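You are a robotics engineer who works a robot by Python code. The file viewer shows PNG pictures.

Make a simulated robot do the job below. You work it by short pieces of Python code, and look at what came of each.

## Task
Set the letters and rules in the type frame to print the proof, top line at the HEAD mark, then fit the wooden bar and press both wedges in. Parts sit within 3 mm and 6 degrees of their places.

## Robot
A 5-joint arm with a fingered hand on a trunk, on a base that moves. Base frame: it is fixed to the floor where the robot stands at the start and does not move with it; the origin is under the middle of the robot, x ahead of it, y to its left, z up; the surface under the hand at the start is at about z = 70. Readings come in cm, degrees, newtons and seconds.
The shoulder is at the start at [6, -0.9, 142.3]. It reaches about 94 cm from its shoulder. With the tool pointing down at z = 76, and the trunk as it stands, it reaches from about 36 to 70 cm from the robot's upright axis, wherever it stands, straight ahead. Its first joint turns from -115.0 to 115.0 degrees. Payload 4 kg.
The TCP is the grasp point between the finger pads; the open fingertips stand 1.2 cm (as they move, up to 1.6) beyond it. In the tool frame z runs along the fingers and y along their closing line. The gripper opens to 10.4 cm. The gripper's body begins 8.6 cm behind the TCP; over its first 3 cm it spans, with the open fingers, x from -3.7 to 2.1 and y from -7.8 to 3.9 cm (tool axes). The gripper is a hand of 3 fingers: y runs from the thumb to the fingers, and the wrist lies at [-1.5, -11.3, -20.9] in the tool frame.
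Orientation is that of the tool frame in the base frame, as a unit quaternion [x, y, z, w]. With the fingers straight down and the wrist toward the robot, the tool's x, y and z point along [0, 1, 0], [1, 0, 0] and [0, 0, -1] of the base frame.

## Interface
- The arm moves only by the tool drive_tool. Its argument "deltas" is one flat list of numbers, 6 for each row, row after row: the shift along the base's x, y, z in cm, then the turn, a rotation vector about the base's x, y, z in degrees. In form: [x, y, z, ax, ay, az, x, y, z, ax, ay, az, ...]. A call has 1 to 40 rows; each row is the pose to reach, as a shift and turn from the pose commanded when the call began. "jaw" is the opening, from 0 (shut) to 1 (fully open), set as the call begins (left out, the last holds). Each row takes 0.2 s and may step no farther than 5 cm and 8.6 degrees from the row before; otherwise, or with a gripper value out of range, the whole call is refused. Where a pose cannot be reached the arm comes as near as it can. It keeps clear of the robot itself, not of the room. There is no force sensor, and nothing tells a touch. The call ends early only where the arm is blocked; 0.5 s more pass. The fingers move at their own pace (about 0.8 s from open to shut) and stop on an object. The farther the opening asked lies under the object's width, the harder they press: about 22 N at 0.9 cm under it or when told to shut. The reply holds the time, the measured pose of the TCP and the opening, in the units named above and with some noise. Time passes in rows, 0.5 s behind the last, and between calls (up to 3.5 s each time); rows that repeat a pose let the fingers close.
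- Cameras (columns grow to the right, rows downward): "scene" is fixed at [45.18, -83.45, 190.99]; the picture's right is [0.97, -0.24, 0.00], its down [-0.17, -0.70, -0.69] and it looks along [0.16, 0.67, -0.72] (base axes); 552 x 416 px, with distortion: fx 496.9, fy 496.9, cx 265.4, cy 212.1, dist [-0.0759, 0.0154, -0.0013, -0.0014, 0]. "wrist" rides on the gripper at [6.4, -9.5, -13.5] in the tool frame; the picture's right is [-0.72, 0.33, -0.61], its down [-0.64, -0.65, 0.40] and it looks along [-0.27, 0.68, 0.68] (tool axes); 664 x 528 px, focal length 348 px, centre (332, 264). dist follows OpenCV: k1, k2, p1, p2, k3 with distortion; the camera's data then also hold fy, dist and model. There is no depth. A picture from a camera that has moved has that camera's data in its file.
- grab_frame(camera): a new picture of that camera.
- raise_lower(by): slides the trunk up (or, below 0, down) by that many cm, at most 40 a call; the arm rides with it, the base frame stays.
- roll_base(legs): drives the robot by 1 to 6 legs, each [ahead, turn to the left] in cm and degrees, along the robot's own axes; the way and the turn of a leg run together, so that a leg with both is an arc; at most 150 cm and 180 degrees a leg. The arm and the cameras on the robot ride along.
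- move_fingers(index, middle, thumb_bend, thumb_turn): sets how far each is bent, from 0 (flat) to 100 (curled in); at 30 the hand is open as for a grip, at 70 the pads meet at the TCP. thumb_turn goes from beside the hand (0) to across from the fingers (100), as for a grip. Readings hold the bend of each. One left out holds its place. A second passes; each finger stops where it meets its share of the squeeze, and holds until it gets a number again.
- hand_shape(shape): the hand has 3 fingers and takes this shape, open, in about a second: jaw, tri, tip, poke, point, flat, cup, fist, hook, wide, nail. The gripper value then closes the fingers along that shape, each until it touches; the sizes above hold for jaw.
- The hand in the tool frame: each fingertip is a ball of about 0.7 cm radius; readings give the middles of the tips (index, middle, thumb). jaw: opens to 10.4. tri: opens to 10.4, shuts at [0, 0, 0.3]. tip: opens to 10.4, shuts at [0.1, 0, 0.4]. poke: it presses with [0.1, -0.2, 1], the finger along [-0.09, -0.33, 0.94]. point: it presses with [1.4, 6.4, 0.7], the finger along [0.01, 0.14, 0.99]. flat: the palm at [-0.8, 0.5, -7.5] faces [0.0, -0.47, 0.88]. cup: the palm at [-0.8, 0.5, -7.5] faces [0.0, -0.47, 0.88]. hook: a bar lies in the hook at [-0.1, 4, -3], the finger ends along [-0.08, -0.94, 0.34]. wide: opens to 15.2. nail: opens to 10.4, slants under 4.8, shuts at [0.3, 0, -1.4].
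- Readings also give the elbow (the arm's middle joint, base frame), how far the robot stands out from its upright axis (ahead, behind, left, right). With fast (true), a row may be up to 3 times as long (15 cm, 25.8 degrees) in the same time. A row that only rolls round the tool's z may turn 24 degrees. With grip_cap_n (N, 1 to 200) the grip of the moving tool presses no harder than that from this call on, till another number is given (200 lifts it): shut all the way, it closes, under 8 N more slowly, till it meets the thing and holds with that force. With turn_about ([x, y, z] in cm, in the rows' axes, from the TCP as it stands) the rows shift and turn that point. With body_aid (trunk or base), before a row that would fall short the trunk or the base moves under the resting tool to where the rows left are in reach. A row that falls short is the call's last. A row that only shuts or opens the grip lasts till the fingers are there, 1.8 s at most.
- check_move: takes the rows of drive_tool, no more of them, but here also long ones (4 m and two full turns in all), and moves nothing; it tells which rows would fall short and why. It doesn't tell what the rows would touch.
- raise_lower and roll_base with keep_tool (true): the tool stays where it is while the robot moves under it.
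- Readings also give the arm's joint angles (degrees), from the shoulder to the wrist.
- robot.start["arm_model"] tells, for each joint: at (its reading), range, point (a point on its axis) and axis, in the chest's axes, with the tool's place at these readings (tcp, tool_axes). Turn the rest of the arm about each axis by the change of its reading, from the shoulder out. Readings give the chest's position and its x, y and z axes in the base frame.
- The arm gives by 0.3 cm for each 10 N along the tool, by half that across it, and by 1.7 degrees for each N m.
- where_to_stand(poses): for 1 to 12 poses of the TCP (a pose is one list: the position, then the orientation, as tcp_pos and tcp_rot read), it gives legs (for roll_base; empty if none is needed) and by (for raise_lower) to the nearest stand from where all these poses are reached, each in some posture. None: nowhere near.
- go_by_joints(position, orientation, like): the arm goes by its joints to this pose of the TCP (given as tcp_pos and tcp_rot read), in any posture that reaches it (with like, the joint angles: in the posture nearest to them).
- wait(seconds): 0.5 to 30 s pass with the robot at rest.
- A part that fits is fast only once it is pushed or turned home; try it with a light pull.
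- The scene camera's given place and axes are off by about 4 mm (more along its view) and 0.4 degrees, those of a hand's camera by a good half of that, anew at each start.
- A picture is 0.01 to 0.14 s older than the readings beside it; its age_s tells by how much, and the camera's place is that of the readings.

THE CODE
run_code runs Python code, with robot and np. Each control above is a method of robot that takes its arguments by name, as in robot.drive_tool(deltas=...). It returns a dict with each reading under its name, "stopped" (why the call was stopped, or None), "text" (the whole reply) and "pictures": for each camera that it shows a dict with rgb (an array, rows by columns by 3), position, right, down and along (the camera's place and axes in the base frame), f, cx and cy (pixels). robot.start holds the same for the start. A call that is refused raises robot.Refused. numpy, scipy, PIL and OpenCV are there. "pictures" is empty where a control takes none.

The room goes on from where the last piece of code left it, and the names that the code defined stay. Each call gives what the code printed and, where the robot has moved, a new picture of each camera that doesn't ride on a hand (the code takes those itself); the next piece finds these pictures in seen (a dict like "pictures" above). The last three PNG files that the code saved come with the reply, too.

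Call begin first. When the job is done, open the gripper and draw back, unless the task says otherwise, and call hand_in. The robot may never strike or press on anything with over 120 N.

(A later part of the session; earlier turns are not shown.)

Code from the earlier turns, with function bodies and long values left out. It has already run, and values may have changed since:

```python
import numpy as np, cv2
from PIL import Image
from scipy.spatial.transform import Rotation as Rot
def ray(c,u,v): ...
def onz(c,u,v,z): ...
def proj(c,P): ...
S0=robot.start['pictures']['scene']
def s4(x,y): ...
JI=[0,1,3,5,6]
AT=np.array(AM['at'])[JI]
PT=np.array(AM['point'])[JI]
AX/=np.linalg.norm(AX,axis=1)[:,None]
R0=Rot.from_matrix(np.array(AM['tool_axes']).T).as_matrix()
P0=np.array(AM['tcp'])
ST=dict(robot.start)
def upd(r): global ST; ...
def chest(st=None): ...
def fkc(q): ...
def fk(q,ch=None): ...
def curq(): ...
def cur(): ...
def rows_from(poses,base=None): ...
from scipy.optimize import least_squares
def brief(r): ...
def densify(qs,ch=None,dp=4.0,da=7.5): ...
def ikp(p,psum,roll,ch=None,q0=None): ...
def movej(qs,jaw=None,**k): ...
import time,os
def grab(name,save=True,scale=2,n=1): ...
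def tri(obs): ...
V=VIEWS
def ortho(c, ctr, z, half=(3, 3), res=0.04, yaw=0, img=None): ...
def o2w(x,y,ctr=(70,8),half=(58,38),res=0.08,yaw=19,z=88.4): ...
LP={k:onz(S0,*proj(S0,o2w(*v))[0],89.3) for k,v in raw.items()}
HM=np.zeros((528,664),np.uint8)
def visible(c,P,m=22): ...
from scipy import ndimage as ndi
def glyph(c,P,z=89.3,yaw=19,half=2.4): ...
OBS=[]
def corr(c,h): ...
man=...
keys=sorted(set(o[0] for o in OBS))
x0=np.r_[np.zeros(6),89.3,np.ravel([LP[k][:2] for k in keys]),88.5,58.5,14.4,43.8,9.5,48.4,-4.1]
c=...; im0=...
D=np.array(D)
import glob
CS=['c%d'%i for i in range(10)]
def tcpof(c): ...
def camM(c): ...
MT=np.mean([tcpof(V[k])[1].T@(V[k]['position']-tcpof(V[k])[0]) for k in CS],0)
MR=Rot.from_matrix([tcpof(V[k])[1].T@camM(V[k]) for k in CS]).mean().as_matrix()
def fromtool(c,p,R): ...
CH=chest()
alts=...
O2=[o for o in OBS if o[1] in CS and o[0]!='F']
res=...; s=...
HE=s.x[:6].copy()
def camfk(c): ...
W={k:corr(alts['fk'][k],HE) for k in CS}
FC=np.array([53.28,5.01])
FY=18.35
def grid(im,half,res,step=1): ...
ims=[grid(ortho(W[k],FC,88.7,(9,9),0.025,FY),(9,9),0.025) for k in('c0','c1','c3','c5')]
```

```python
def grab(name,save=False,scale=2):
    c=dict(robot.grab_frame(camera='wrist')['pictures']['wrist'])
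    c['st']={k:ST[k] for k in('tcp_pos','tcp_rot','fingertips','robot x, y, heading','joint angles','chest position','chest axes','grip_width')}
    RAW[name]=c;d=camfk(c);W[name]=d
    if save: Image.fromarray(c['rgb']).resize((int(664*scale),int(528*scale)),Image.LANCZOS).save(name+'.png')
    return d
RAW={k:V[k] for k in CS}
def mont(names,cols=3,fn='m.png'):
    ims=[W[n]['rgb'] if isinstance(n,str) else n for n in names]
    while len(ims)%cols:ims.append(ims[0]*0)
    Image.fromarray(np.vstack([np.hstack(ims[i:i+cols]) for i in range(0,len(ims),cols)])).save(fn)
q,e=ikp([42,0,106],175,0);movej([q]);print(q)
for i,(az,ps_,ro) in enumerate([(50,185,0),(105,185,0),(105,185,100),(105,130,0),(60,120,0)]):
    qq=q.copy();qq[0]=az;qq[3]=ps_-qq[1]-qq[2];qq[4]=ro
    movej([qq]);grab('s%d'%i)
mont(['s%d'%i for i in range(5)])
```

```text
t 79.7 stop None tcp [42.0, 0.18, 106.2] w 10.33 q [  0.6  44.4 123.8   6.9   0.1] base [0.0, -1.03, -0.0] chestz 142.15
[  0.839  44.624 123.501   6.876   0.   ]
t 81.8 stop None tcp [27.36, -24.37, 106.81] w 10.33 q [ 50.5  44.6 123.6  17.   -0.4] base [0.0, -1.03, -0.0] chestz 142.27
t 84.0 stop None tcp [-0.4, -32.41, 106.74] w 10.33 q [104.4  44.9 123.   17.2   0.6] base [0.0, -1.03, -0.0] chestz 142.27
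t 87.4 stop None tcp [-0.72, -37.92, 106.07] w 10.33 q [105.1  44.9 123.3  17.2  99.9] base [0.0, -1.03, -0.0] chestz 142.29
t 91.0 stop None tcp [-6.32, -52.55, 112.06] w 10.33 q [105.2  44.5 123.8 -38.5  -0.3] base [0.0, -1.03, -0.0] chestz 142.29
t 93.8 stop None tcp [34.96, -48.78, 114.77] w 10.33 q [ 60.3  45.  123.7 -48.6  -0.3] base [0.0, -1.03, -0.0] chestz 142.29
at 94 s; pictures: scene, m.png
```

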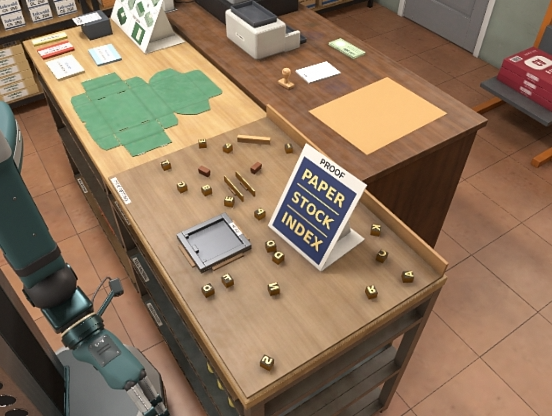

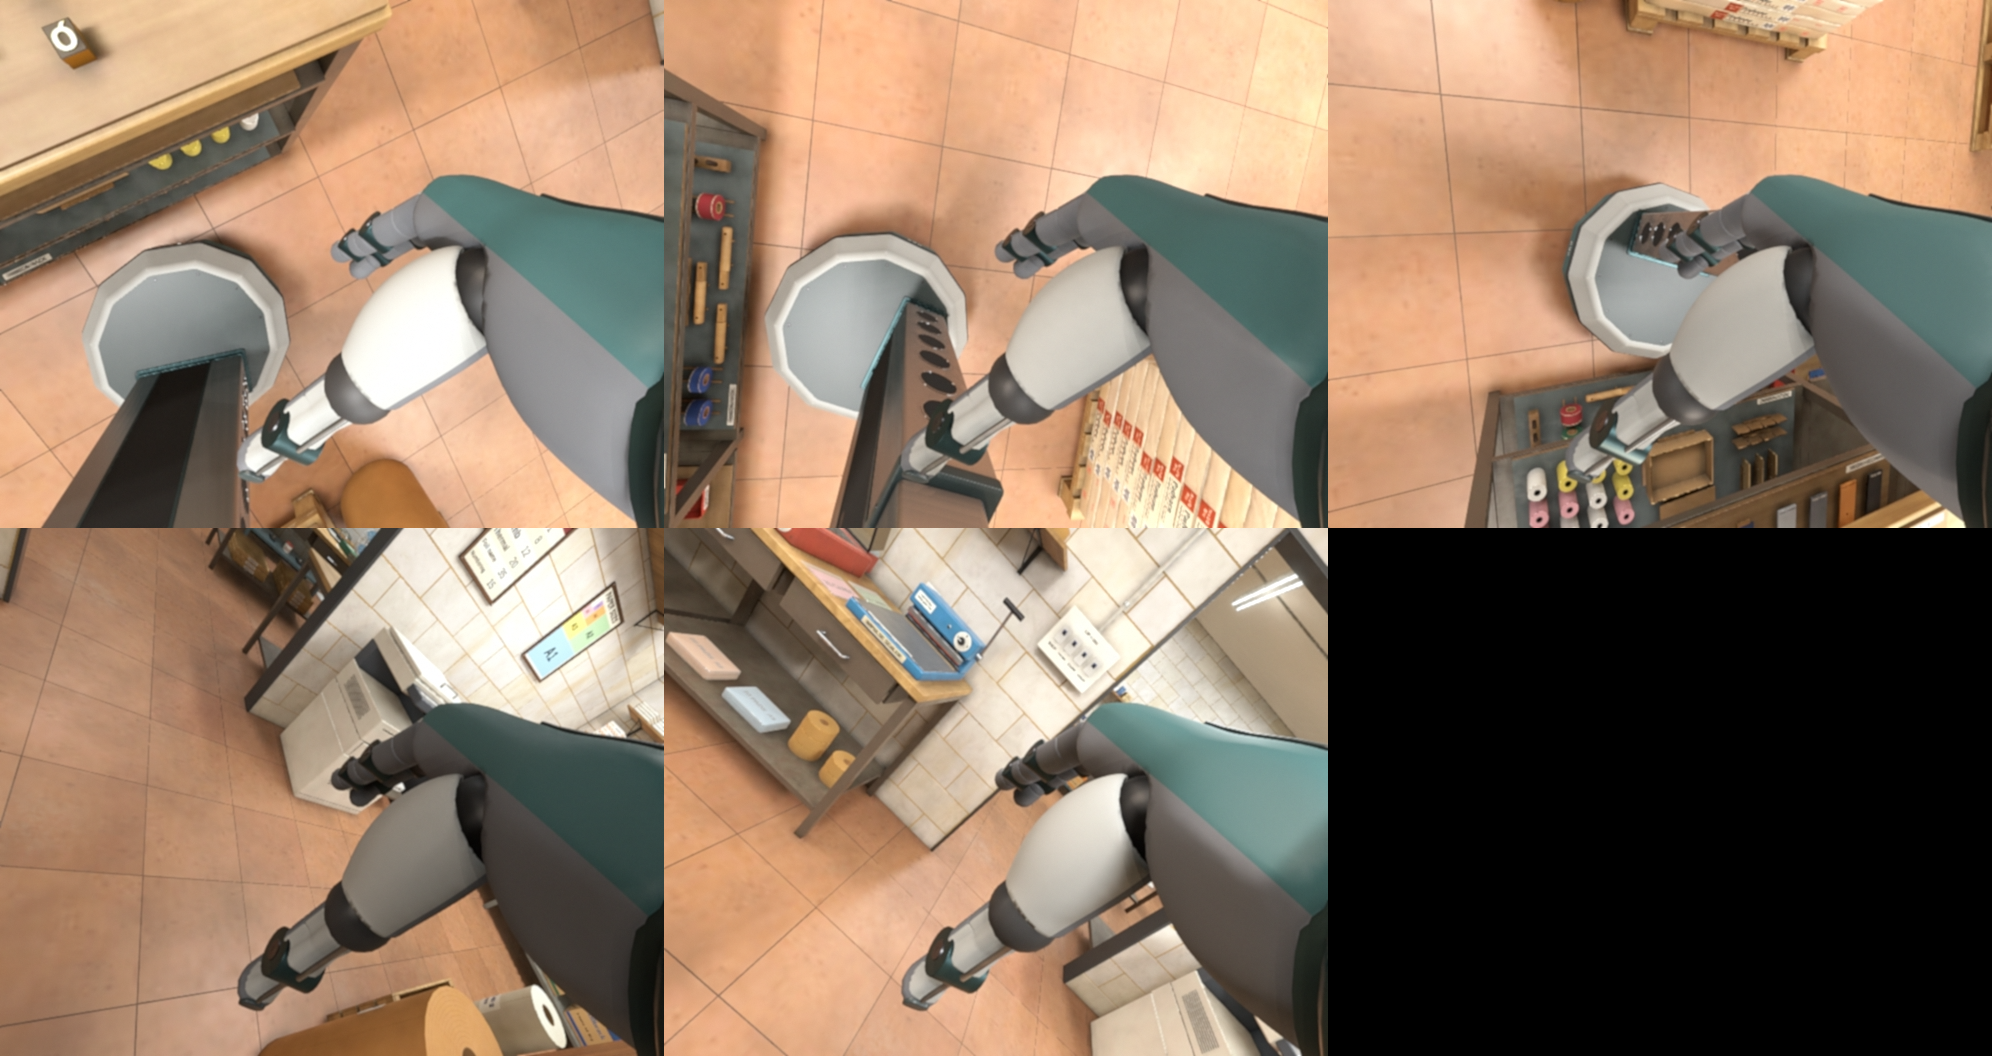

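```python
for i,(az,ps_,ro) in enumerate([(20,175,0),(-60,180,0),(-108,180,0),(-108,180,-100)]):
    qq=q.copy();qq[0]=az;qq[3]=ps_-qq[1]-qq[2];qq[4]=ro
    movej([qq]);grab('s%d'%(i+5))
def omask(c,*a):
    im=c['rgb'].copy();im[HM>0]=0;return ortho(c,*a,img=im)
ims=[]
for k in ['s0','s1','s2','s3','s4','s6','s7','s8','v5']:
    c=W.get(k,V.get(k));im=omask(c,(10,-20),0,(165,165),0.5,18.35)
    for i in range(-150,151,50):
        x=int(330+i*2);cv2.line(im,(x,0),(x,660),(0,0,255),1);cv2.line(im,(0,x),(660,x),(0,0,255),1)
    ims.append(im)
mont(ims)
```

```text
t 96.7 stop None tcp [40.53, -11.76, 106.45] w 10.33 q [ 19.9  44.  123.6   7.3   0. ] base [0.0, -1.03, -0.0] chestz 142.29
t 99.8 stop None tcp [21.43, 29.23, 106.45] w 10.33 q [-60.4  44.6 123.6  12.1   0.4] base [0.0, -1.03, -0.0] chestz 142.31
t 101.9 stop None tcp [-4.13, 31.22, 105.95] w 10.33 q [-105.    45.   123.9   11.     0. ] base [0.0, -1.03, -0.0] chestz 142.31
t 102.4 stop None tcp [-3.71, 31.25, 106.2] w 10.33 q [-105.    44.8  123.9   11.2   -4.8] base [0.0, -1.03, -0.0] chestz 142.28
at 102 s; pictures: scene, m.png
```

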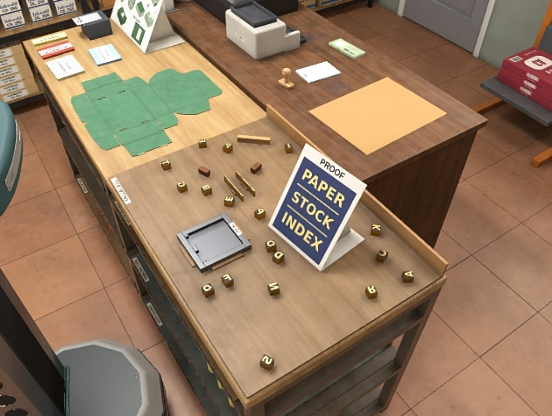

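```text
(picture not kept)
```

```python
from scipy.special import erf
def Rz(a): return Rot.from_euler('z',a,degrees=True).as_matrix()
FACES=[((4,5,7,6),(0,0,1)),((0,1,5,4),(0,-1,0)),((2,6,7,3),(0,1,0)),((0,4,6,2),(-1,0,0)),((1,3,7,5),(1,0,0))]
def boxv(ctr,R,l,w,h,lb=None,wb=None):
    # ctr: middle of the top face; x along l, y along w
    v=[]
    for k in(0,1):
        L=(l if k or lb is None else lb)/2;Wd=(w if k or wb is None else wb)/2
        for y in(-Wd,Wd):
            for x in(-L,L):v.append([x,y,(k-1)*h])
    return np.array(ctr)+np.array(v)@R.T
def cover(poly,X,Y,sig):
    a=0.5*np.sum(poly[:,0]*np.roll(poly[:,1],-1)-poly[:,1]*np.roll(poly[:,0],-1));s=np.sign(a) or 1
    out=np.ones_like(X);n=len(poly)
    cs=[]
    for i in range(n):
        p,q=poly[i],poly[(i+1)%n];d=q-p;L=np.hypot(*d)+1e-9
        cs.append(0.5*(1+erf(s*(d[0]*(Y-p[1])-d[1]*(X-p[0]))/L/(sig*1.4142))))
    if n==4: return np.clip(cs[0]+cs[2]-1,0,1)*np.clip(cs[1]+cs[3]-1,0,1)
    return np.prod(cs,0)
def layers(c,v,X,Y,sig):
    px=proj(c,v);out=[];m=v.mean(0)
    for idx,_ in FACES:
        f=v[list(idx)];n=np.cross(f[2]-f[0],f[3]-f[1]);n*=np.sign(n@(f.mean(0)-m))
        out.append(cover(px[list(idx)],X,Y,sig) if n@(c['position']-f.mean(0))>0 else X*0)
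    return out
def prep(c,v,pad=5,glyphmask=False,hm=None):
    px=proj(c,v);hull=cv2.convexHull(px.astype(np.float32))[:,0]
    m=np.zeros((528,664),np.uint8);cv2.fillConvexPoly(m,np.round(hull).astype(np.int32),1)
    m=cv2.dilate(m,cv2.getStructuringElement(cv2.MORPH_ELLIPSE,(2*pad+1,2*pad+1)))>0
    m&=(HM if hm is None else hm)==0
    if glyphmask:
        t=np.zeros((528,664),np.uint8);vt=v[4:]+(v[4]-v[0])/np.linalg.norm(v[4]-v[0])*0.2;vt=vt.mean(0)+(vt-vt.mean(0))*0.93
        cv2.fillConvexPoly(t,np.round(proj(c,vt)[[0,1,3,2]]).astype(np.int32),1);t=t>0
        G=c['rgb'][...,1].astype(float)
        if t.sum()>10:
            lo,hi=np.percentile(G[t],[12,92]);g=t&(G>lo+0.55*(hi-lo))
            m&=~ndi.binary_dilation(g,iterations=2)
    Y,X=np.nonzero(m);return X.astype(float),Y.astype(float),c['rgb'][Y,X].astype(float)
def synth_res(c,v,dat,sig):
    X,Y,I=dat;L=layers(c,v,X,Y,sig);bg=np.clip(1-sum(L),0,1)
    x=(X-X.mean())/20;y=(Y-Y.mean())/20
    A=np.stack(L+[bg,bg*x,bg*y],1)
    co=np.linalg.solve(A.T@A+1e-2*np.eye(A.shape[1]),A.T@I)
    return (A@co-I).ravel()
def fitmodel(items,x0,iters=((2.0,7),(1.0,4),(0.9,4)),glyphmask=False,prior=None):
    # items: list of (cam, fn(x)->verts)
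    x=np.array(x0,float)
    for sig,pad in iters:
        dats=[prep(c,f(x),pad,glyphmask) for c,f in items]
        def rr(y):
            o=[synth_res(c,f(y),d,sig) for (c,f),d in zip(items,dats) if len(d[0])>30]
            if prior is not None:o.append(prior(y))
            return np.concatenate(o)
        s=least_squares(lambda d:rr(x+d-1),np.ones(len(x)),diff_step=2e-3,loss='soft_l1',f_scale=12,max_nfev=15);x=x+s.x-1
    return x,np.sqrt(np.mean(s.fun**2))
def overlay(c,vs,ctr=None,half=40,zoom=5):
    ctr=np.round(proj(c,np.mean(vs[0],0))[0] if ctr is None else ctr).astype(int)
    im=cv2.getRectSubPix(c['rgb'],(2*half+1,2*half+1),(float(ctr[0]),float(ctr[1])));im=cv2.resize(im,None,fx=zoom,fy=zoom,interpolation=cv2.INTER_CUBIC)
    for v in vs:
        px=(proj(c,v)-ctr+half+.5)*zoom-.5;m=v.mean(0)
        for idx,_ in FACES:
            f=v[list(idx)];n=np.cross(f[2]-f[0],f[3]-f[1]);n*=np.sign(n@(f.mean(0)-m))
            if n@(c['position']-f.mean(0))>0:cv2.polylines(im,[np.round(px[list(idx)]*8).astype(np.int32)],True,(0,255,255),1,cv2.LINE_AA,3)
    return im
t0=time.time();ims=[]
for k,yaw,views in [('B',19,['c3','c7','c8','c9']),('E1',-31,['c3','c4','c6','c7','c9']),('G',19,['c5','c7','c8','c9'])]:
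    f=lambda x:boxv([x[0],x[1],x[2]],Rz(x[3]*10),x[4],x[5],x[6])
    x,e=fitmodel([(W[n],f) for n in views],[LP[k][0],LP[k][1],88.95,yaw/10,2.5,2.1,2.2],glyphmask=True);print(k,x,e,time.time()-t0)
    ims+=[overlay(W[n],[f(x)]) for n in views[:4]]
mont(ims,4)
```

```text
B [54.799 24.964 89.007  1.785  2.308  2.586  2.161] 17.199367593983535 1.5790526866912842
E1 [60.426 18.788 88.904 -2.787  2.422  2.208  2.36 ] 12.859925846520273 3.0224976539611816
G [47.883 28.421 88.952  2.057  2.449  2.162  3.141] 15.794660831346288 4.306884288787842
at 102 s; pictures: m.png
```

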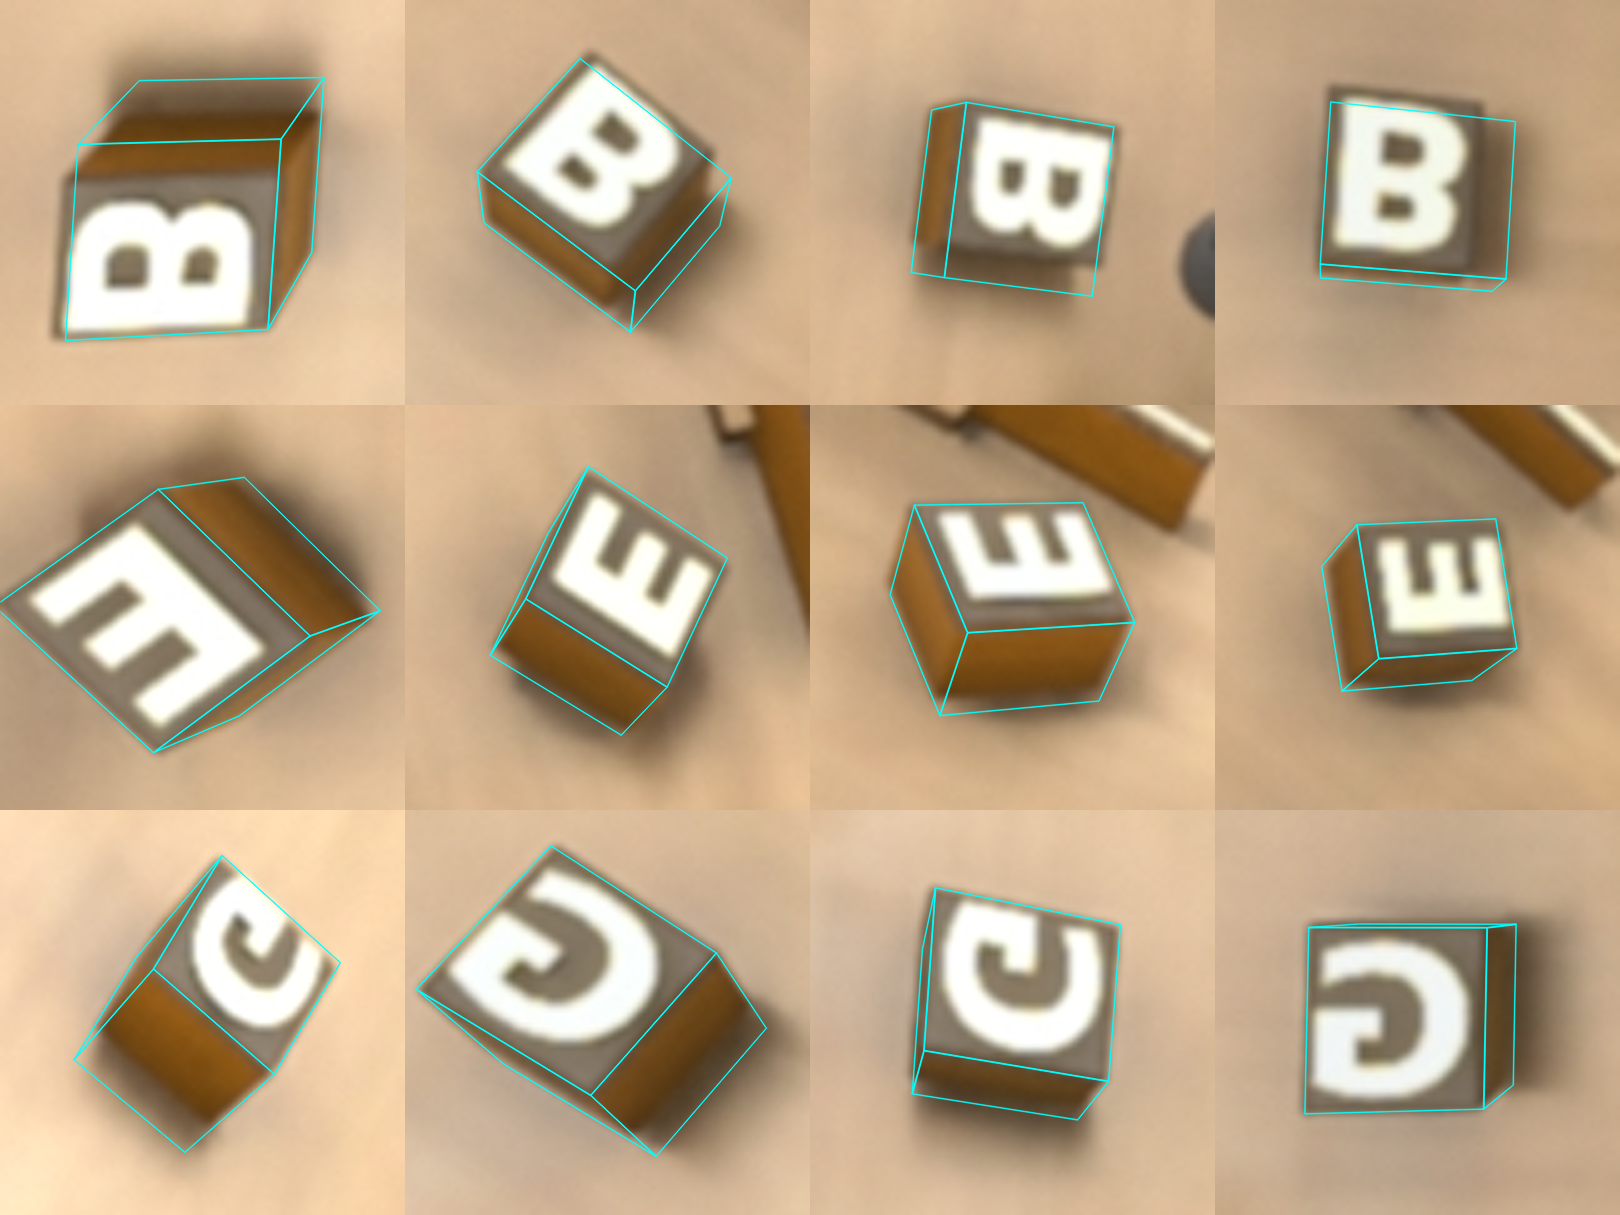

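```python
_prep=prep
def prep(c,v,pad=5,glyphmask=False,hm=None,sp=9):
    X,Y,I=_prep(c,v,pad,glyphmask,hm)
    if len(X)<30:return X,Y,I,None
    gx=np.arange(X.min(),X.max()+sp,sp);gy=np.arange(Y.min(),Y.max()+sp,sp)
    GX,GY=[g.ravel() for g in np.meshgrid(gx,gy)]
    Bm=np.clip(1-np.abs(X[:,None]-GX)/sp,0,1)*np.clip(1-np.abs(Y[:,None]-GY)/sp,0,1)
    return X,Y,I,Bm[:,Bm.sum(0)>0.5]
def synth_res(c,v,dat,sig):
    X,Y,I,Bm=dat;L=layers(c,v,X,Y,sig);bg=np.clip(1-sum(L),0,1)
    x=(X-X.mean())/20;y=(Y-Y.mean())/20;sd=sum(L[1:])
    A=np.column_stack(L+[bg,sd*x,sd*y,Bm*bg[:,None]])
    lam=np.r_[np.full(6,1e-2),0.5,0.5,np.full(Bm.shape[1],0.4)]
    co=np.linalg.solve(A.T@A+np.diag(lam),A.T@I)
    return np.r_[(A@co-I).ravel(),(np.sqrt(lam)[6:,None]*co[6:]).ravel()]
t0=time.time();ims=[]
for k,yaw,views in [('B',19,['c3','c7','c8','c9']),('E1',-31,['c3','c4','c6','c7','c9']),('G',19,['c5','c7','c8','c9'])]:
    f=lambda x:boxv([x[0],x[1],x[2]],Rz(x[3]*10),x[4],x[5],x[6])
    x,e=fitmodel([(W[n],f) for n in views],[LP[k][0],LP[k][1]-.1,88.95,yaw/10,2.45,2.2,2.0],iters=((1.2,5),(0.9,4),(0.9,4)),glyphmask=True);print(k,x,e,time.time()-t0)
    ims+=[overlay(W[n],[f(x)]) for n in views[:4]]
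mont(ims,4)
```

```text
B [54.823 25.251 88.906  1.789  2.462  2.123  2.165] 7.070975925700324 1.3623533248901367
E1 [60.457 18.822 88.827 -2.785  2.481  2.14   2.028] 6.263711999777336 3.9348881244659424
G [47.864 28.486 88.803  2.034  2.482  2.126  2.209] 7.777636234845557 5.7185492515563965
at 102 s; pictures: m.png
```

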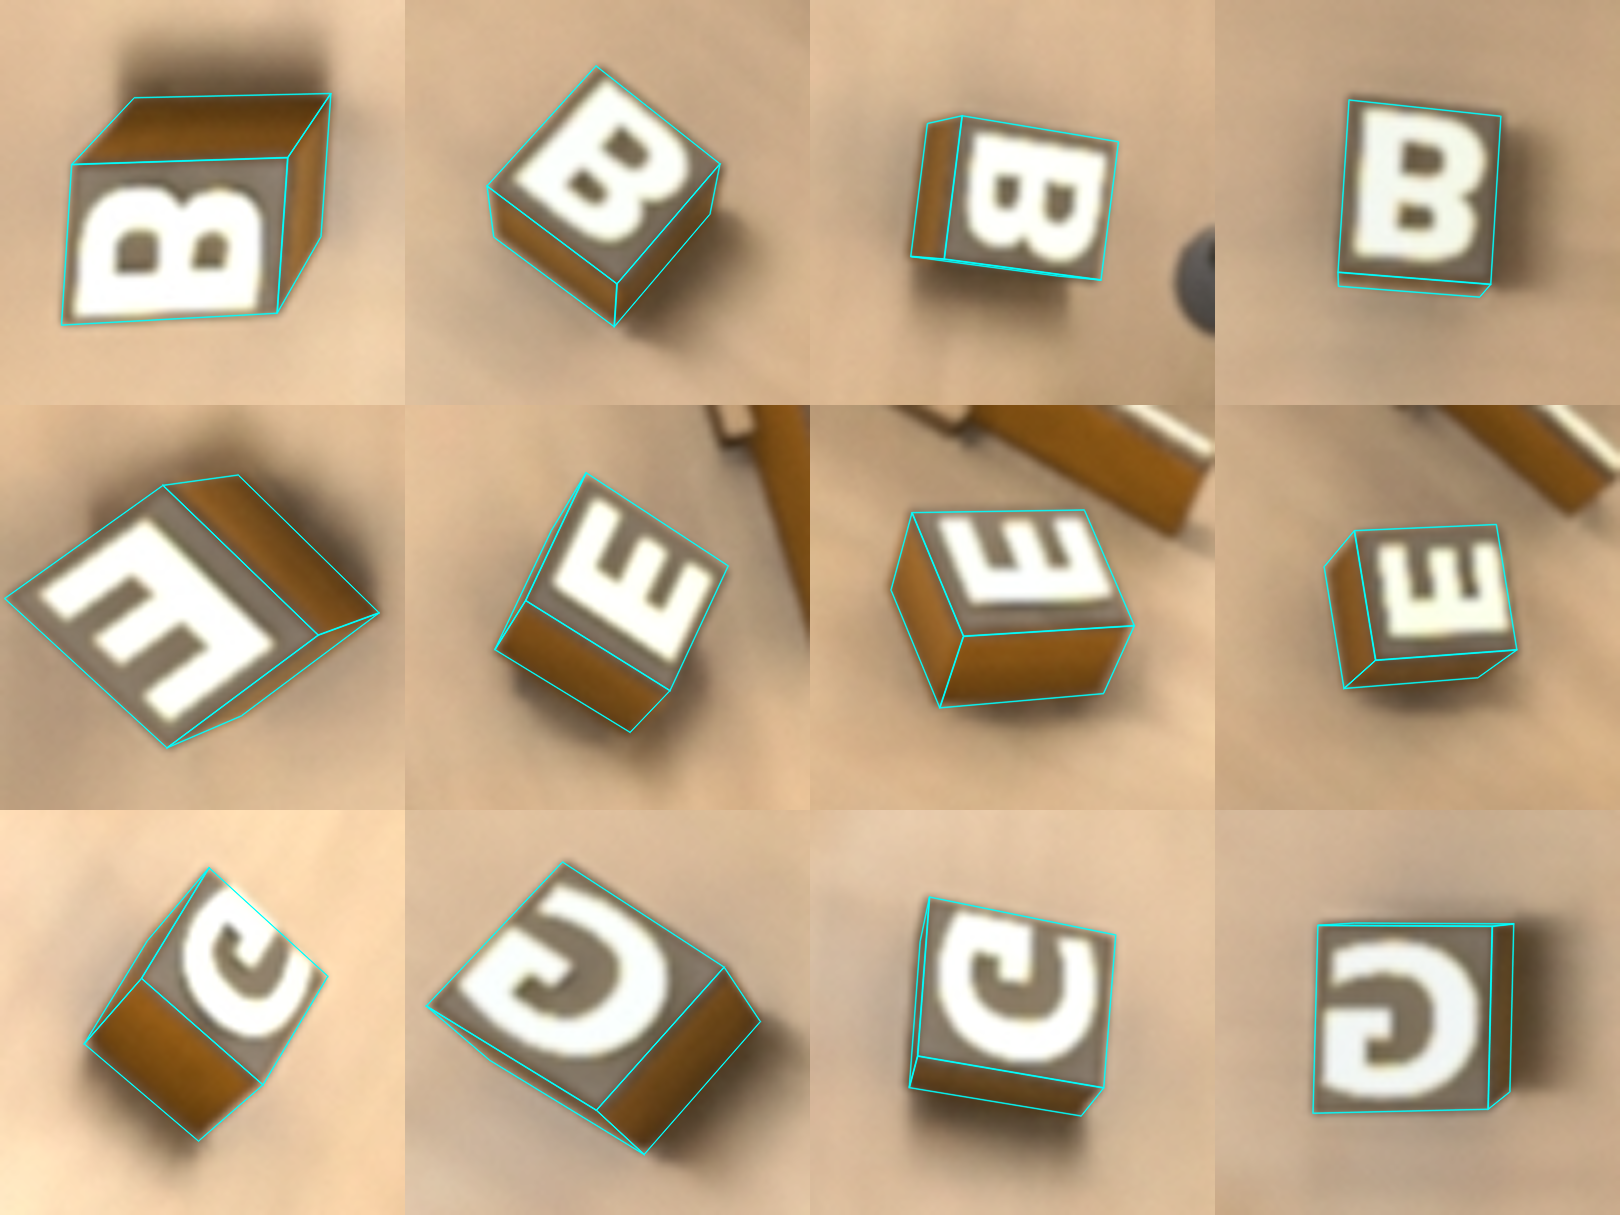

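```python
qq=q.copy();qq[0]=-20;qq[3]=150-qq[1]-qq[2];movej([qq])
qt,e=ikp([46,16,103],143,0);p,R=fk(qt)
r=upd(robot.go_by_joints(position=[float(x) for x in p],orientation=[float(x) for x in Rot.from_matrix(R).as_quat()]));brief(r);print(qt,fk(curq())[0])
ims=[]
for sh in('jaw','tri','tip','nail','poke'):
    r=upd(robot.hand_shape(shape=sh))
    for j in ((0.35,0.24,0.0) if sh!='poke' else (1,)):
        r=upd(robot.drive_tool(deltas=[0]*6*5,jaw=j));print(sh,j,r['grip_width'],r['fingertips'],r['bend'])
        if j in(0.24,1):ims.append(grab('h_'+sh)['rgb'])
r=upd(robot.hand_shape(shape='jaw'))
mont(ims)
```

```text
t 107.2 stop None tcp [48.91, 16.49, 107.57] w 10.33 q [-20.2  45.  123.  -17.9   0.4] base [0.0, -1.03, -0.0] chestz 142.28
t 108.7 stop None tcp [46.01, 16.0, 103.08] w 10.33 q [-20.9  53.4 128.4 -38.6   0.1] base [0.0, -1.03, -0.0] chestz 142.28
[-20.895  53.485 128.324 -38.809   0.   ] [ 45.901  15.977 103.006]
jaw 0.35 3.66 [[0.55, 2.55, 0.29], [-1.18, 2.51, 0.46], [0.02, -2.63, 0.3]] [57.0, 56.0, 56.0, 100.0]
jaw 0.24 2.6 [[0.6, 1.91, 0.29], [-1.12, 2.03, 0.42], [-0.01, -1.97, 0.25]] [61.0, 60.0, 60.0, 100.0]
jaw 0.0 0.0 [[0.53, 0.28, 0.38], [-1.02, 0.11, 0.34], [-0.12, -0.37, 0.2]] [70.0, 72.0, 70.0, 100.0]
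tri 0.35 3.49 [[0.87, 2.43, 0.42], [-0.88, 2.44, 0.4], [0.02, -2.6, 0.23]] [56.0, 56.0, 56.0, 100.0]
tri 0.24 2.51 [[0.81, 1.9, 0.44], [-0.81, 1.99, 0.38], [0.06, -1.99, 0.33]] [61.0, 60.0, 61.0, 100.0]
tri 0.0 0.01 [[0.93, 0.53, 0.39], [-0.92, -0.05, 0.38], [0.07, 0.0, 0.07]] [71.0, 72.0, 72.0, 100.0]
tip 0.35 3.52 [[-0.07, 2.49, 0.44], [-0.84, -0.42, -4.71], [0.06, -2.66, 0.37]] [56.0, 93.0, 57.0, 100.0]
tip 0.24 2.38 [[0.07, 2.04, 0.35], [-0.84, -0.42, -4.71], [-0.01, -1.97, 0.3]] [59.0, 93.0, 61.0, 100.0]
tip 0.0 0.0 [[0.2, 0.17, 0.41], [-0.94, -0.24, -5.51], [-0.3, -0.34, 0.14]] [70.0, 99.0, 70.0, 100.0]
nail 0.35 3.67 [[0.18, 2.54, -1.37], [-0.87, -0.32, -4.7], [0.06, -2.64, -1.49]] [66.0, 93.0, 46.0, 100.0]
nail 0.24 2.5 [[0.24, 2.05, -1.38], [-0.87, -0.32, -4.7], [0.23, -1.95, -1.61]] [71.0, 93.0, 50.0, 100.0]
nail 0.0 0.01 [[0.38, 0.31, -1.4], [-0.87, -0.43, -5.38], [0.11, -0.65, -1.52]] [77.0, 98.0, 52.0, 100.0]
poke 1 0.01 [[0.21, -0.04, 0.34], [-0.89, -0.29, -4.79], [0.52, -0.34, -4.06]] [71.0, 93.0, 100.0, 100.0]
at 145 s; pictures: scene, m.png
```

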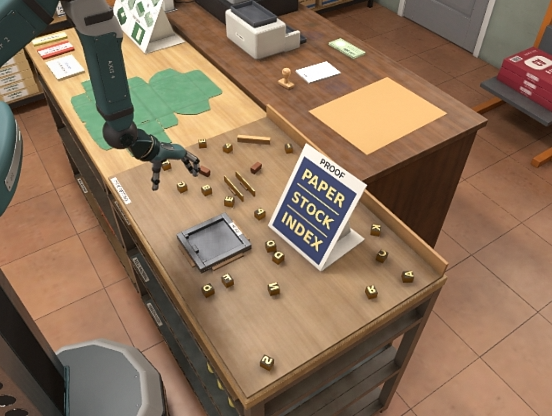

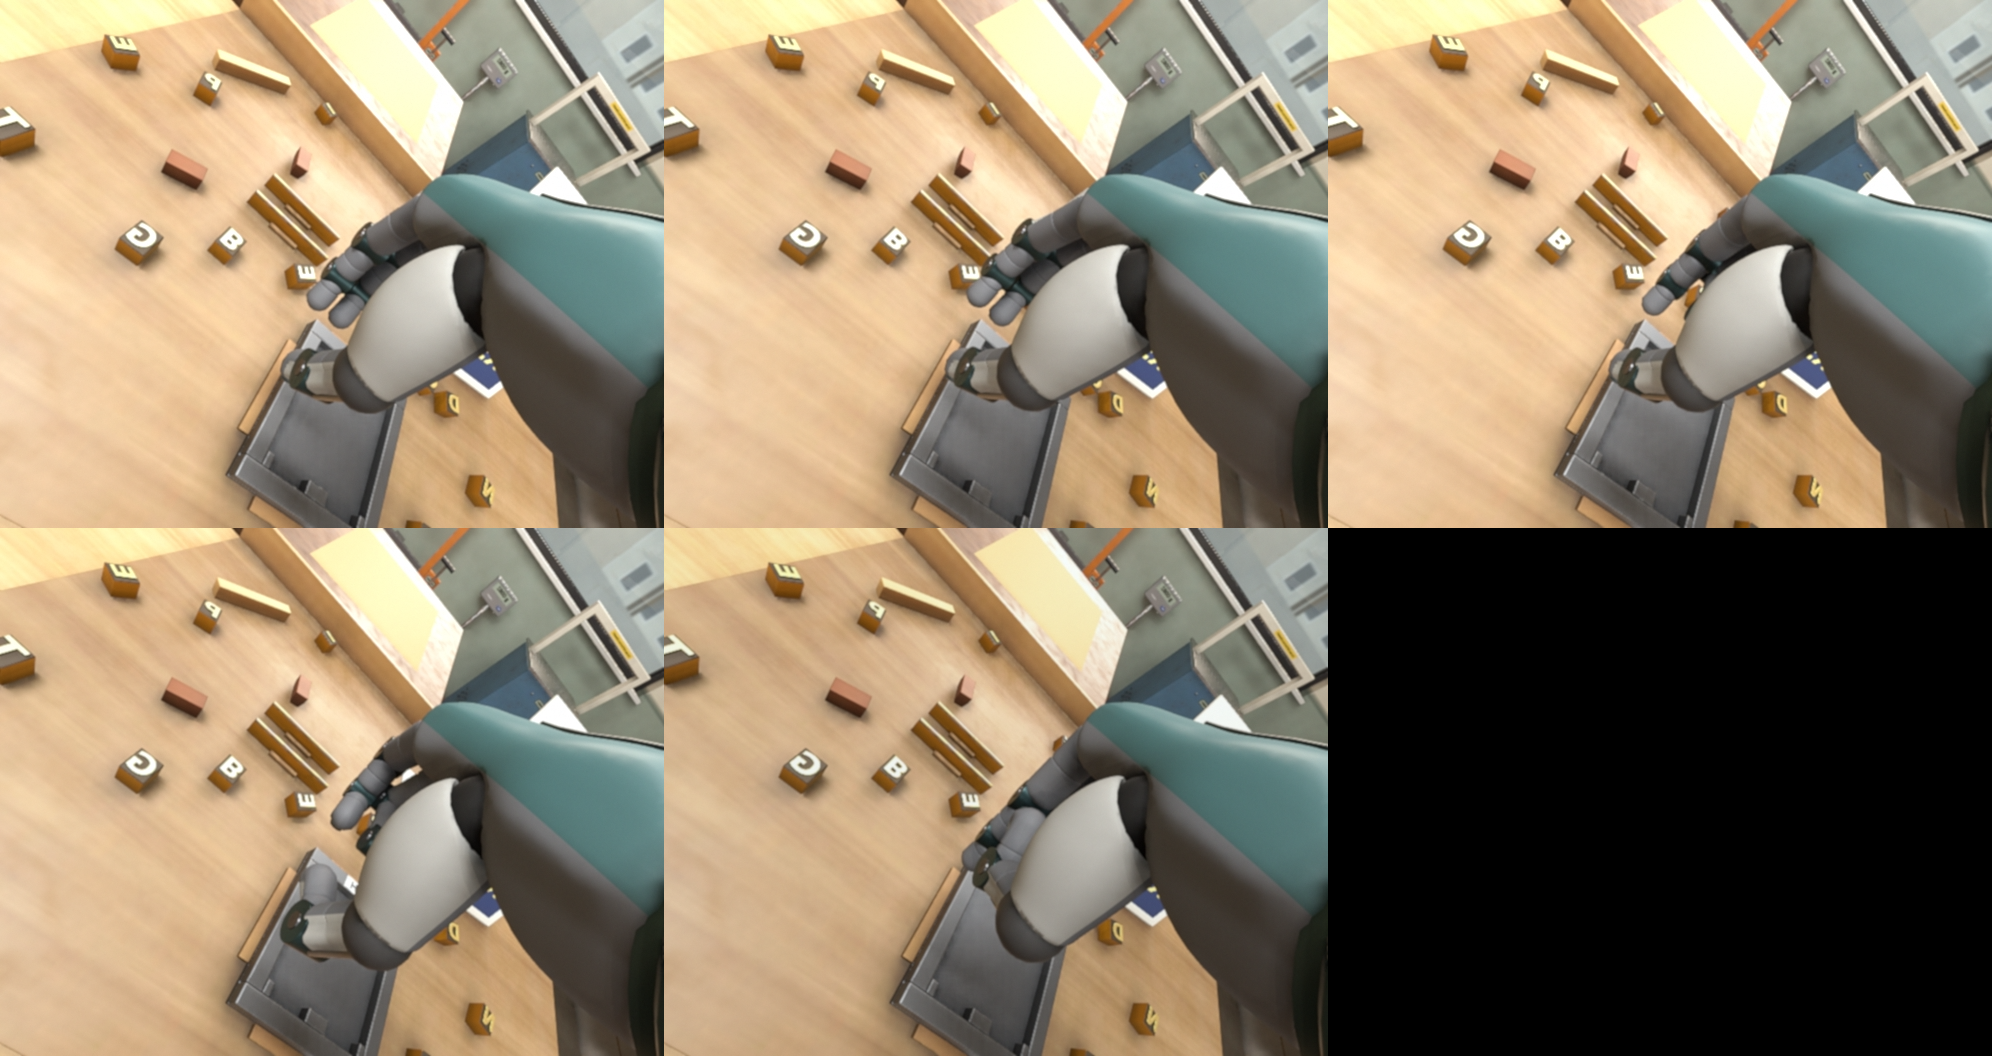

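```python
LOG=[]
for k,c in RAW.items():
    st=dict(c['st'])
    if 'chest position' not in st:
        st['chest position']=list(CH[0]+[0,0,.18 if k=='c0' else 0]);st['chest axes']=CH[1].T.tolist();c['st']=st
    if k.startswith('h_') and k!='h_tip':continue
    LOG.append(st)
def upd(r):
    for k,v in r.items():
        if k!='pictures': ST[k]=v
    if 'joint angles' in r and not r.get('stopped'):
        if np.abs(np.array(LOG[-1]['joint angles'])-r['joint angles']).max()>1:LOG.append({k:ST[k] for k in('tcp_pos','tcp_rot','joint angles','chest position','chest axes')})
    return r
AT0,PT0,AX0,R00,P00=AT.copy(),PT.copy(),AX.copy(),R0.copy(),P0.copy()
def setm(x):
    global AT,PT,R0,P0
    AT=AT0+x[:5];P0=P00+R00@x[5:8];R0=R00@Rot.from_rotvec(np.radians(x[8:11])).as_matrix()
    PT=PT0.copy();PT[2]+=[x[11],0,x[12]];PT[3]+=[x[13],0,x[14]];PT[4]+=[0,x[15],x[16]]
def mres(x):
    setm(x);o=[]
    for st in LOG:
        p,R=fk(np.array(st['joint angles'])[JI],chest(st))
        o+=list((p-st['tcp_pos'])/0.06)+list(np.degrees((Rot.from_matrix(R)*Rot.from_quat(st['tcp_rot']).inv()).as_rotvec())/0.15)
    return np.r_[o,x/np.r_[[.1]*5,[.1]*3,[.2]*3,[.04]*6]]
e0=mres(np.zeros(17))[:-17].reshape(-1,6);s=least_squares(mres,np.zeros(17));e1=mres(s.x)[:-17].reshape(-1,6)
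sc=np.r_[[.06]*3,[.15]*3];print(len(LOG),s.x,'\n',e0.mean(0)*sc,e0.std(0)*sc,'\n',e1.mean(0)*sc,e1.std(0)*sc)
XM=s.x.copy();setm(XM)
def camfk(c,h=None):
    st=c['st'];return corr(fromtool(c,*fk(np.array(st['joint angles'])[JI],chest(st))),HE if h is None else h)
VV={k:camfk(RAW[k],np.zeros(6)) for k in CS}
s=least_squares(res,x0);print(s.x[:7],s.x[-7:],np.sqrt(np.mean(s.fun[:2*len(O2)]**2)))
HE=s.x[:6].copy()
W.update({k:camfk(c) for k,c in RAW.items()})
def tipsview(n,half=70,zoom=5,ctr=(325,325)):
    c=W[n];st=c['st'];p,R=fk(np.array(st['joint angles'])[JI],chest(st));ctr=np.array(ctr)
    im=overlay(c,[],ctr,half,zoom)
    for t in st['fingertips']:
        P=p+R@t;u=(proj(c,P)[0]-ctr+half+.5)*zoom-.5;rr=0.7*c['f']/((P-c['position'])@c['along'])*zoom
        cv2.circle(im,(int(u[0]),int(u[1])),int(rr),(255,0,0),1,cv2.LINE_AA)
    return im
mont([tipsview('h_tri'),tipsview('h_tip'),tipsview('h_nail'),tipsview('c1',ctr=(340,260))],2)
```

```text
20 [ 0.061  0.094 -0.002 -0.078 -0.013 -0.027  0.004  0.045  0.017  0.042  0.047 -0.005  0.023  0.015  0.006 -0.014  0.   ] 
 [-0.048 -0.007 -0.034  0.004  0.01   0.017] [0.093 0.059 0.085 0.068 0.084 0.068] 
 [-0.034  0.009 -0.001  0.013  0.004  0.007] [0.093 0.053 0.079 0.073 0.078 0.068]
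[ 0.245  0.229  0.159  0.055 -0.306  0.254 89.179] [88.754 58.31  14.204 43.816  9.398 48.314 -4.108] 0.3952293559701567
at 145 s; pictures: m.png
```

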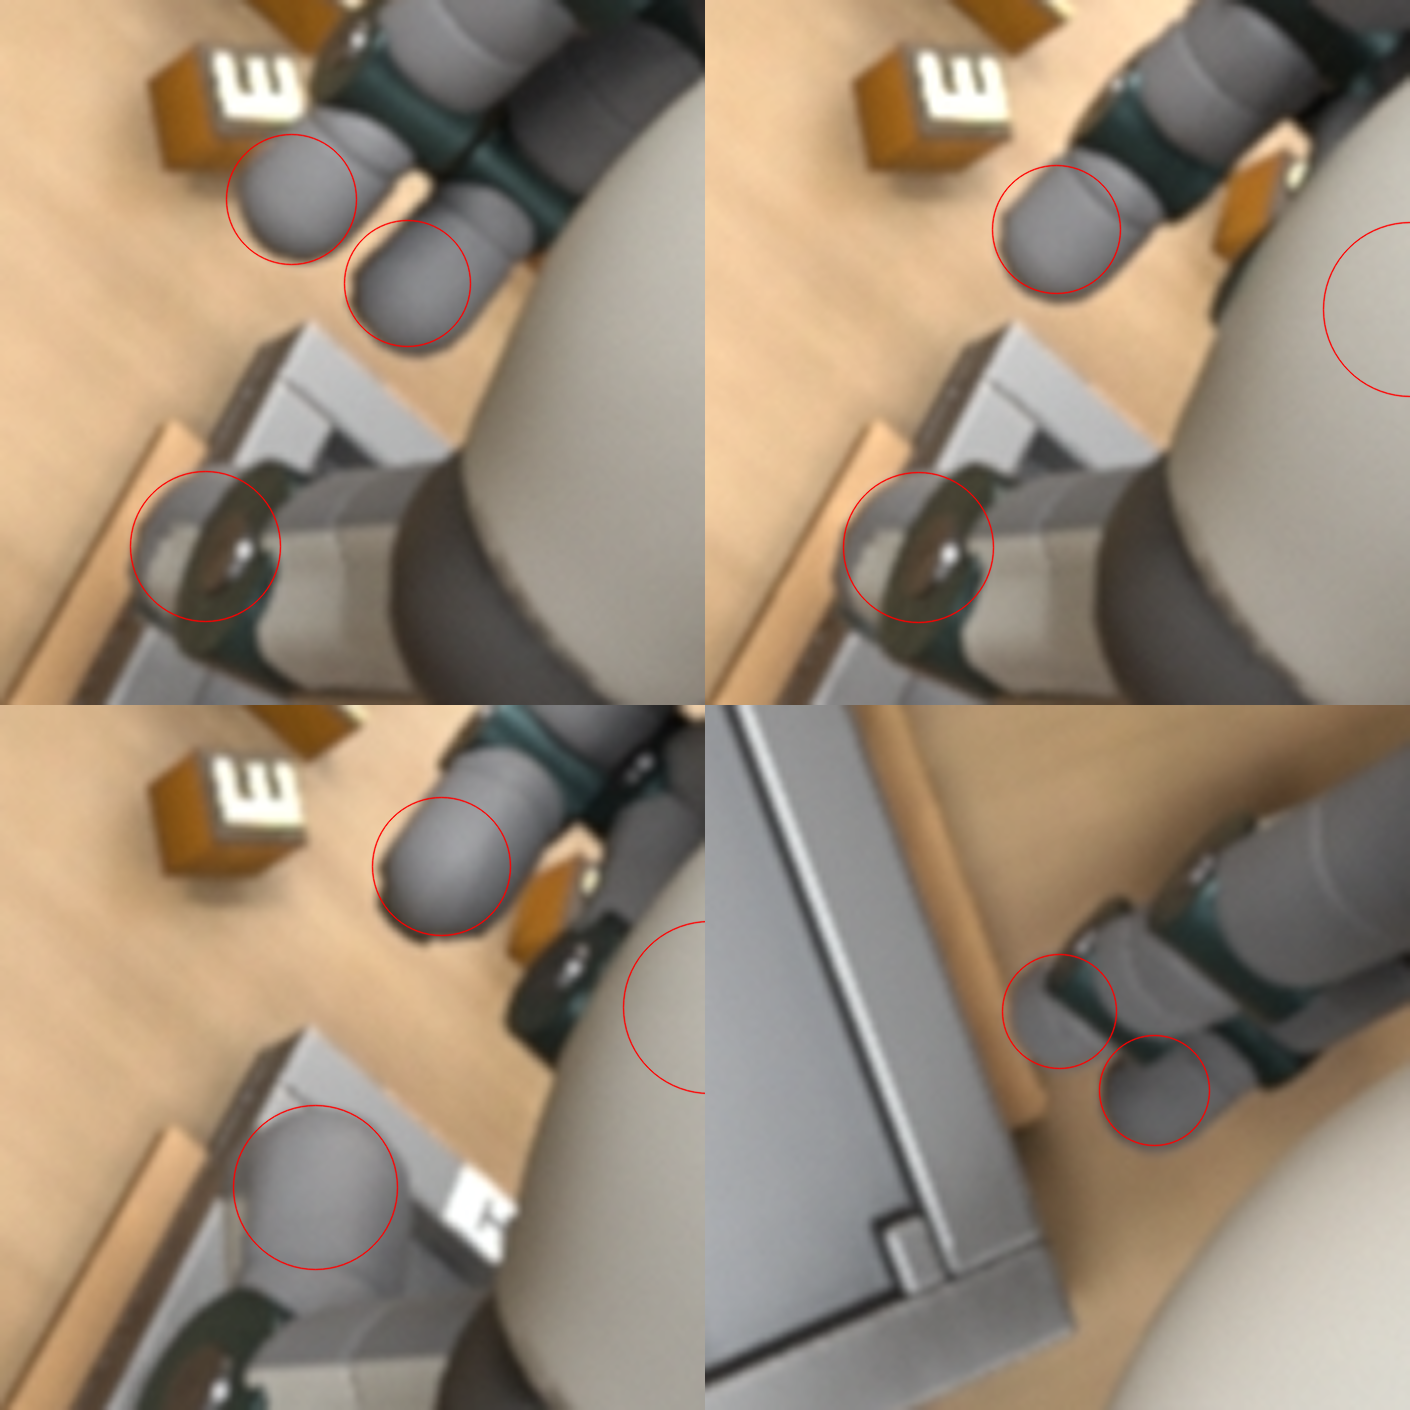

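```python
TY=18.35;RT=Rz(TY)
def ab(P): P=np.array(P,float);return (RT.T@np.r_[P[:2],P[2] if len(P)>2 else 0])[:len(P)]
def xy(P): P=np.array(P,float);return (RT@np.r_[P[:2],P[2] if len(P)>2 else 0])[:len(P)]
ZT=86.75
print('card BL',ab(onz(W['c6'],292,1279-1056,ZT)),ab(onz(W['c0'],327,36,ZT)),'BR',ab(onz(W['c0'],527,121,ZT)))
print('TR',[ab(x) if i==0 else x for i,x in enumerate(tri([(W['c6'],579,1163-1056),(S0,*s4(947,300))]))])
print('TL',[ab(x) if i==0 else x for i,x in enumerate(tri([(W['h_tri'],549,169),(S0,*s4(705,135))]))])
print('stand L',ab(onz(W['c6'],304,1177-1056,ZT)),'R',ab(onz(S0,*s4(935,515),ZT)))
print('lip',ab(onz(V['v3'],360,12,ZT)),ab(onz(V['v3'],465,170,ZT)))
for k,v in LP.items():print(k,ab(v)[:2].round(1),end='; ')
print('\nframe',ab(FC))
for n,(u,v) in dict(w1=(357,545),barL=(524,143),barR=(735,187),r1=(535,590),r2=(598,528)).items():print(n,ab(onz(V['v3'],u/2,v/2,88.6)))
print('w2',ab(onz(V['v2'],810/2,163/2,88.6)))
```

```text
card BL [ 68.614 -15.036  86.75 ] [ 68.335 -14.902  86.75 ] BR [ 71.295 -36.298  86.75 ]
TR [array([ 82.88 , -33.046, 109.992]), [2.6, 1.0]]
TL [array([ 80.03 , -12.141, 109.549]), [2.7, 1.0]]
stand L [ 85.061 -12.556  86.75 ] R [ 87.317 -31.808  86.75 ]
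lip [96.391 23.972 86.75 ] [96.111  2.269 86.75 ]
I [91.8 10. ]; K [ 91.5 -31.8]; C [ 86.8 -40.1]; A [ 88.  -48.7]; R [ 76.6 -47.2]; P2 [75.3 20.8]; E2 [69.3 27.4]; P1 [ 68.5 -10.1]; O [ 64.5 -21.7]; D [ 64.1 -26.2]; E1 [63.3 -1.1]; B [60.1  7. ]; G [54.3 12.1]; T [54.6 24.2]; N [ 57.3 -33.9]; F [ 49.1 -25.1]; Q [ 43.2 -25.3]; S [ 45.2 -49.7]; X [85.9 -9.2]; 
frame [ 52.148 -12.018]
w1 [63.34  14.782 88.6  ]
barL [80.83  23.792 88.6  ]
barR [89.125 16.516 88.6  ]
r1 [67.341  8.414 88.6  ]
r2 [71.399  8.477 88.6  ]
w2 [77.795  7.641 88.6  ]
at 145 s; pictures: none, as the robot has not moved
```

```python
RD=np.array([[0,1,0],[1,0,0],[0,0,-1.]]).T
WR=np.array([-1.513,-11.346,-20.919]);RA=np.array([0,0.6018,0.7986])
def wrap(a): return (a+180)%360-180
def toolR(g,lean=0,tilt=0): # g: closing line, in table angle
    return Rz(g+TY)@Rot.from_euler('x',lean,degrees=True).as_matrix()@Rot.from_euler('y',-tilt,degrees=True).as_matrix()@RD
def azof(R): a=R@RA;return wrap(np.degrees(np.arctan2(a[1],a[0]))-TY)
def solve(p,g,tilt=0,ch=None,l0=0):
    ch=ch or chest();q0,_=ikp(p,143-tilt,0,ch)
    def f(x):
        pp,R=fk(x[:5],ch);return np.r_[pp-p,10*Rot.from_matrix(R@toolR(g,x[5],tilt).T).as_rotvec()]
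    lo=np.r_[-104,-18,2,-115,-172,-70];hi=np.r_[104,155,147,115,172,70]
    s=least_squares(f,np.clip(np.r_[q0,l0],lo+.5,hi-.5),bounds=(lo,hi));return s.x[:5],s.x[5],np.linalg.norm(s.fun)
def act(): return fk(curq())
def base():
    x,y,h=ST['robot x, y, heading'];return np.r_[ab([x,y]),wrap(h-TY)]
CMD=None
def sync():
    global CMD
    CMD=act()
def gabs(q):
    global CMD
    p,R=fk(q);r=upd(robot.go_by_joints(position=[float(x) for x in p],orientation=[float(x) for x in Rot.from_matrix(R).as_quat()],like=[float(x) for x in(q[0],q[1],0,q[2],0,q[3],q[4])]))
    CMD=(p,R)
    if r['stopped']:print('STOPPED',r['text']);raise RuntimeError('stopped')
    return r
def drive(poses,**k):
    global CMD
    while poses:
        r=upd(robot.drive_tool(deltas=rows_from(poses[:40],CMD),**k));CMD=poses[:40][-1];poses=poses[40:]
        if r['stopped'] or 'short' in r['text']:
            print('STOPPED',r['text'][:600]);sync();raise RuntimeError('stopped')
    return r
def movej(qs,**k):
    ps=densify([curq()]+list(qs));drive(ps,**k);return gabs(qs[-1])
def roll(legs):
    legs=[[float(round(a,2)),float(round(b,2))] for a,b in legs if abs(a)>0.05 or abs(b)>0.1]
    if not legs:return
    r=upd(robot.roll_base(legs=legs));sync()
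    if r['stopped']:print('STOPPED',r['text']);raise RuntimeError('base stopped')
    return r
def carry(z=104,rad=38,q1=None,tilt=0,keep=False,**k):
    c,C=chest();q=curq();a=q[0] if q1 is None else q1
    qq,e=ikp(c+C@np.array([6+rad,0,z-c[2]]),q[1:4].sum() if keep else 143-tilt,q[4] if keep else 0);qq[0]=a;assert e<0.05,e
    return movej([qq],**k)
sync();carry(q1=0);brief(ST);print(base())
r=roll([[0,TY-90]]);brief(ST);print(base());print(r['text'])
```

```text
t 148.5 stop None tcp [43.94, 0.74, 103.88] w 10.31 q [  0.   51.6 138.3 -46.9   0. ] base [0.0, -1.03, -0.0] chestz 142.28
[ -0.324  -0.978 -18.35 ]
t 152.1 stop None tcp [14.65, -42.22, 103.96] w 10.31 q [ -0.1  51.6 138.4 -47.1   0.1] base [-0.24, -0.62, -72.5] chestz 142.28
[ -0.423  -0.513 -90.85 ]
t: 152.1
tcp_pos: [14.65, -42.22, 103.96]
tcp_rot: [0.988, 0.153, 0.001, 0.001]
grip_width: 10.31
shape: jaw
bend: [33.0, 30.0, 33.0, 97.0]
fingertips: [[0.59, 5.41, 0.45], [-1.08, 5.95, 0.36], [0.04, -5.92, 0.09]]
joint angles: [-0.1, 51.6, 0.0, 138.4, 0.0, -47.1, 0.1]
elbow: [10.69, -34.2, 160.59]
trunk travel left (down, up): [-93.6, 5.4]
robot x, y, heading: [-0.24, -0.62, -72.5]
stands out: [51.5, 28.6, 32.6, 32.6]
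chest position: [-0.05, -0.87, 142.28]
chest axes: [[0.3011, -0.9536, 0.0], [0.9536, 0.3011, -0.0003], [0.0003, 0.0001, 1.0]]
at 152 s; pictures: scene
```

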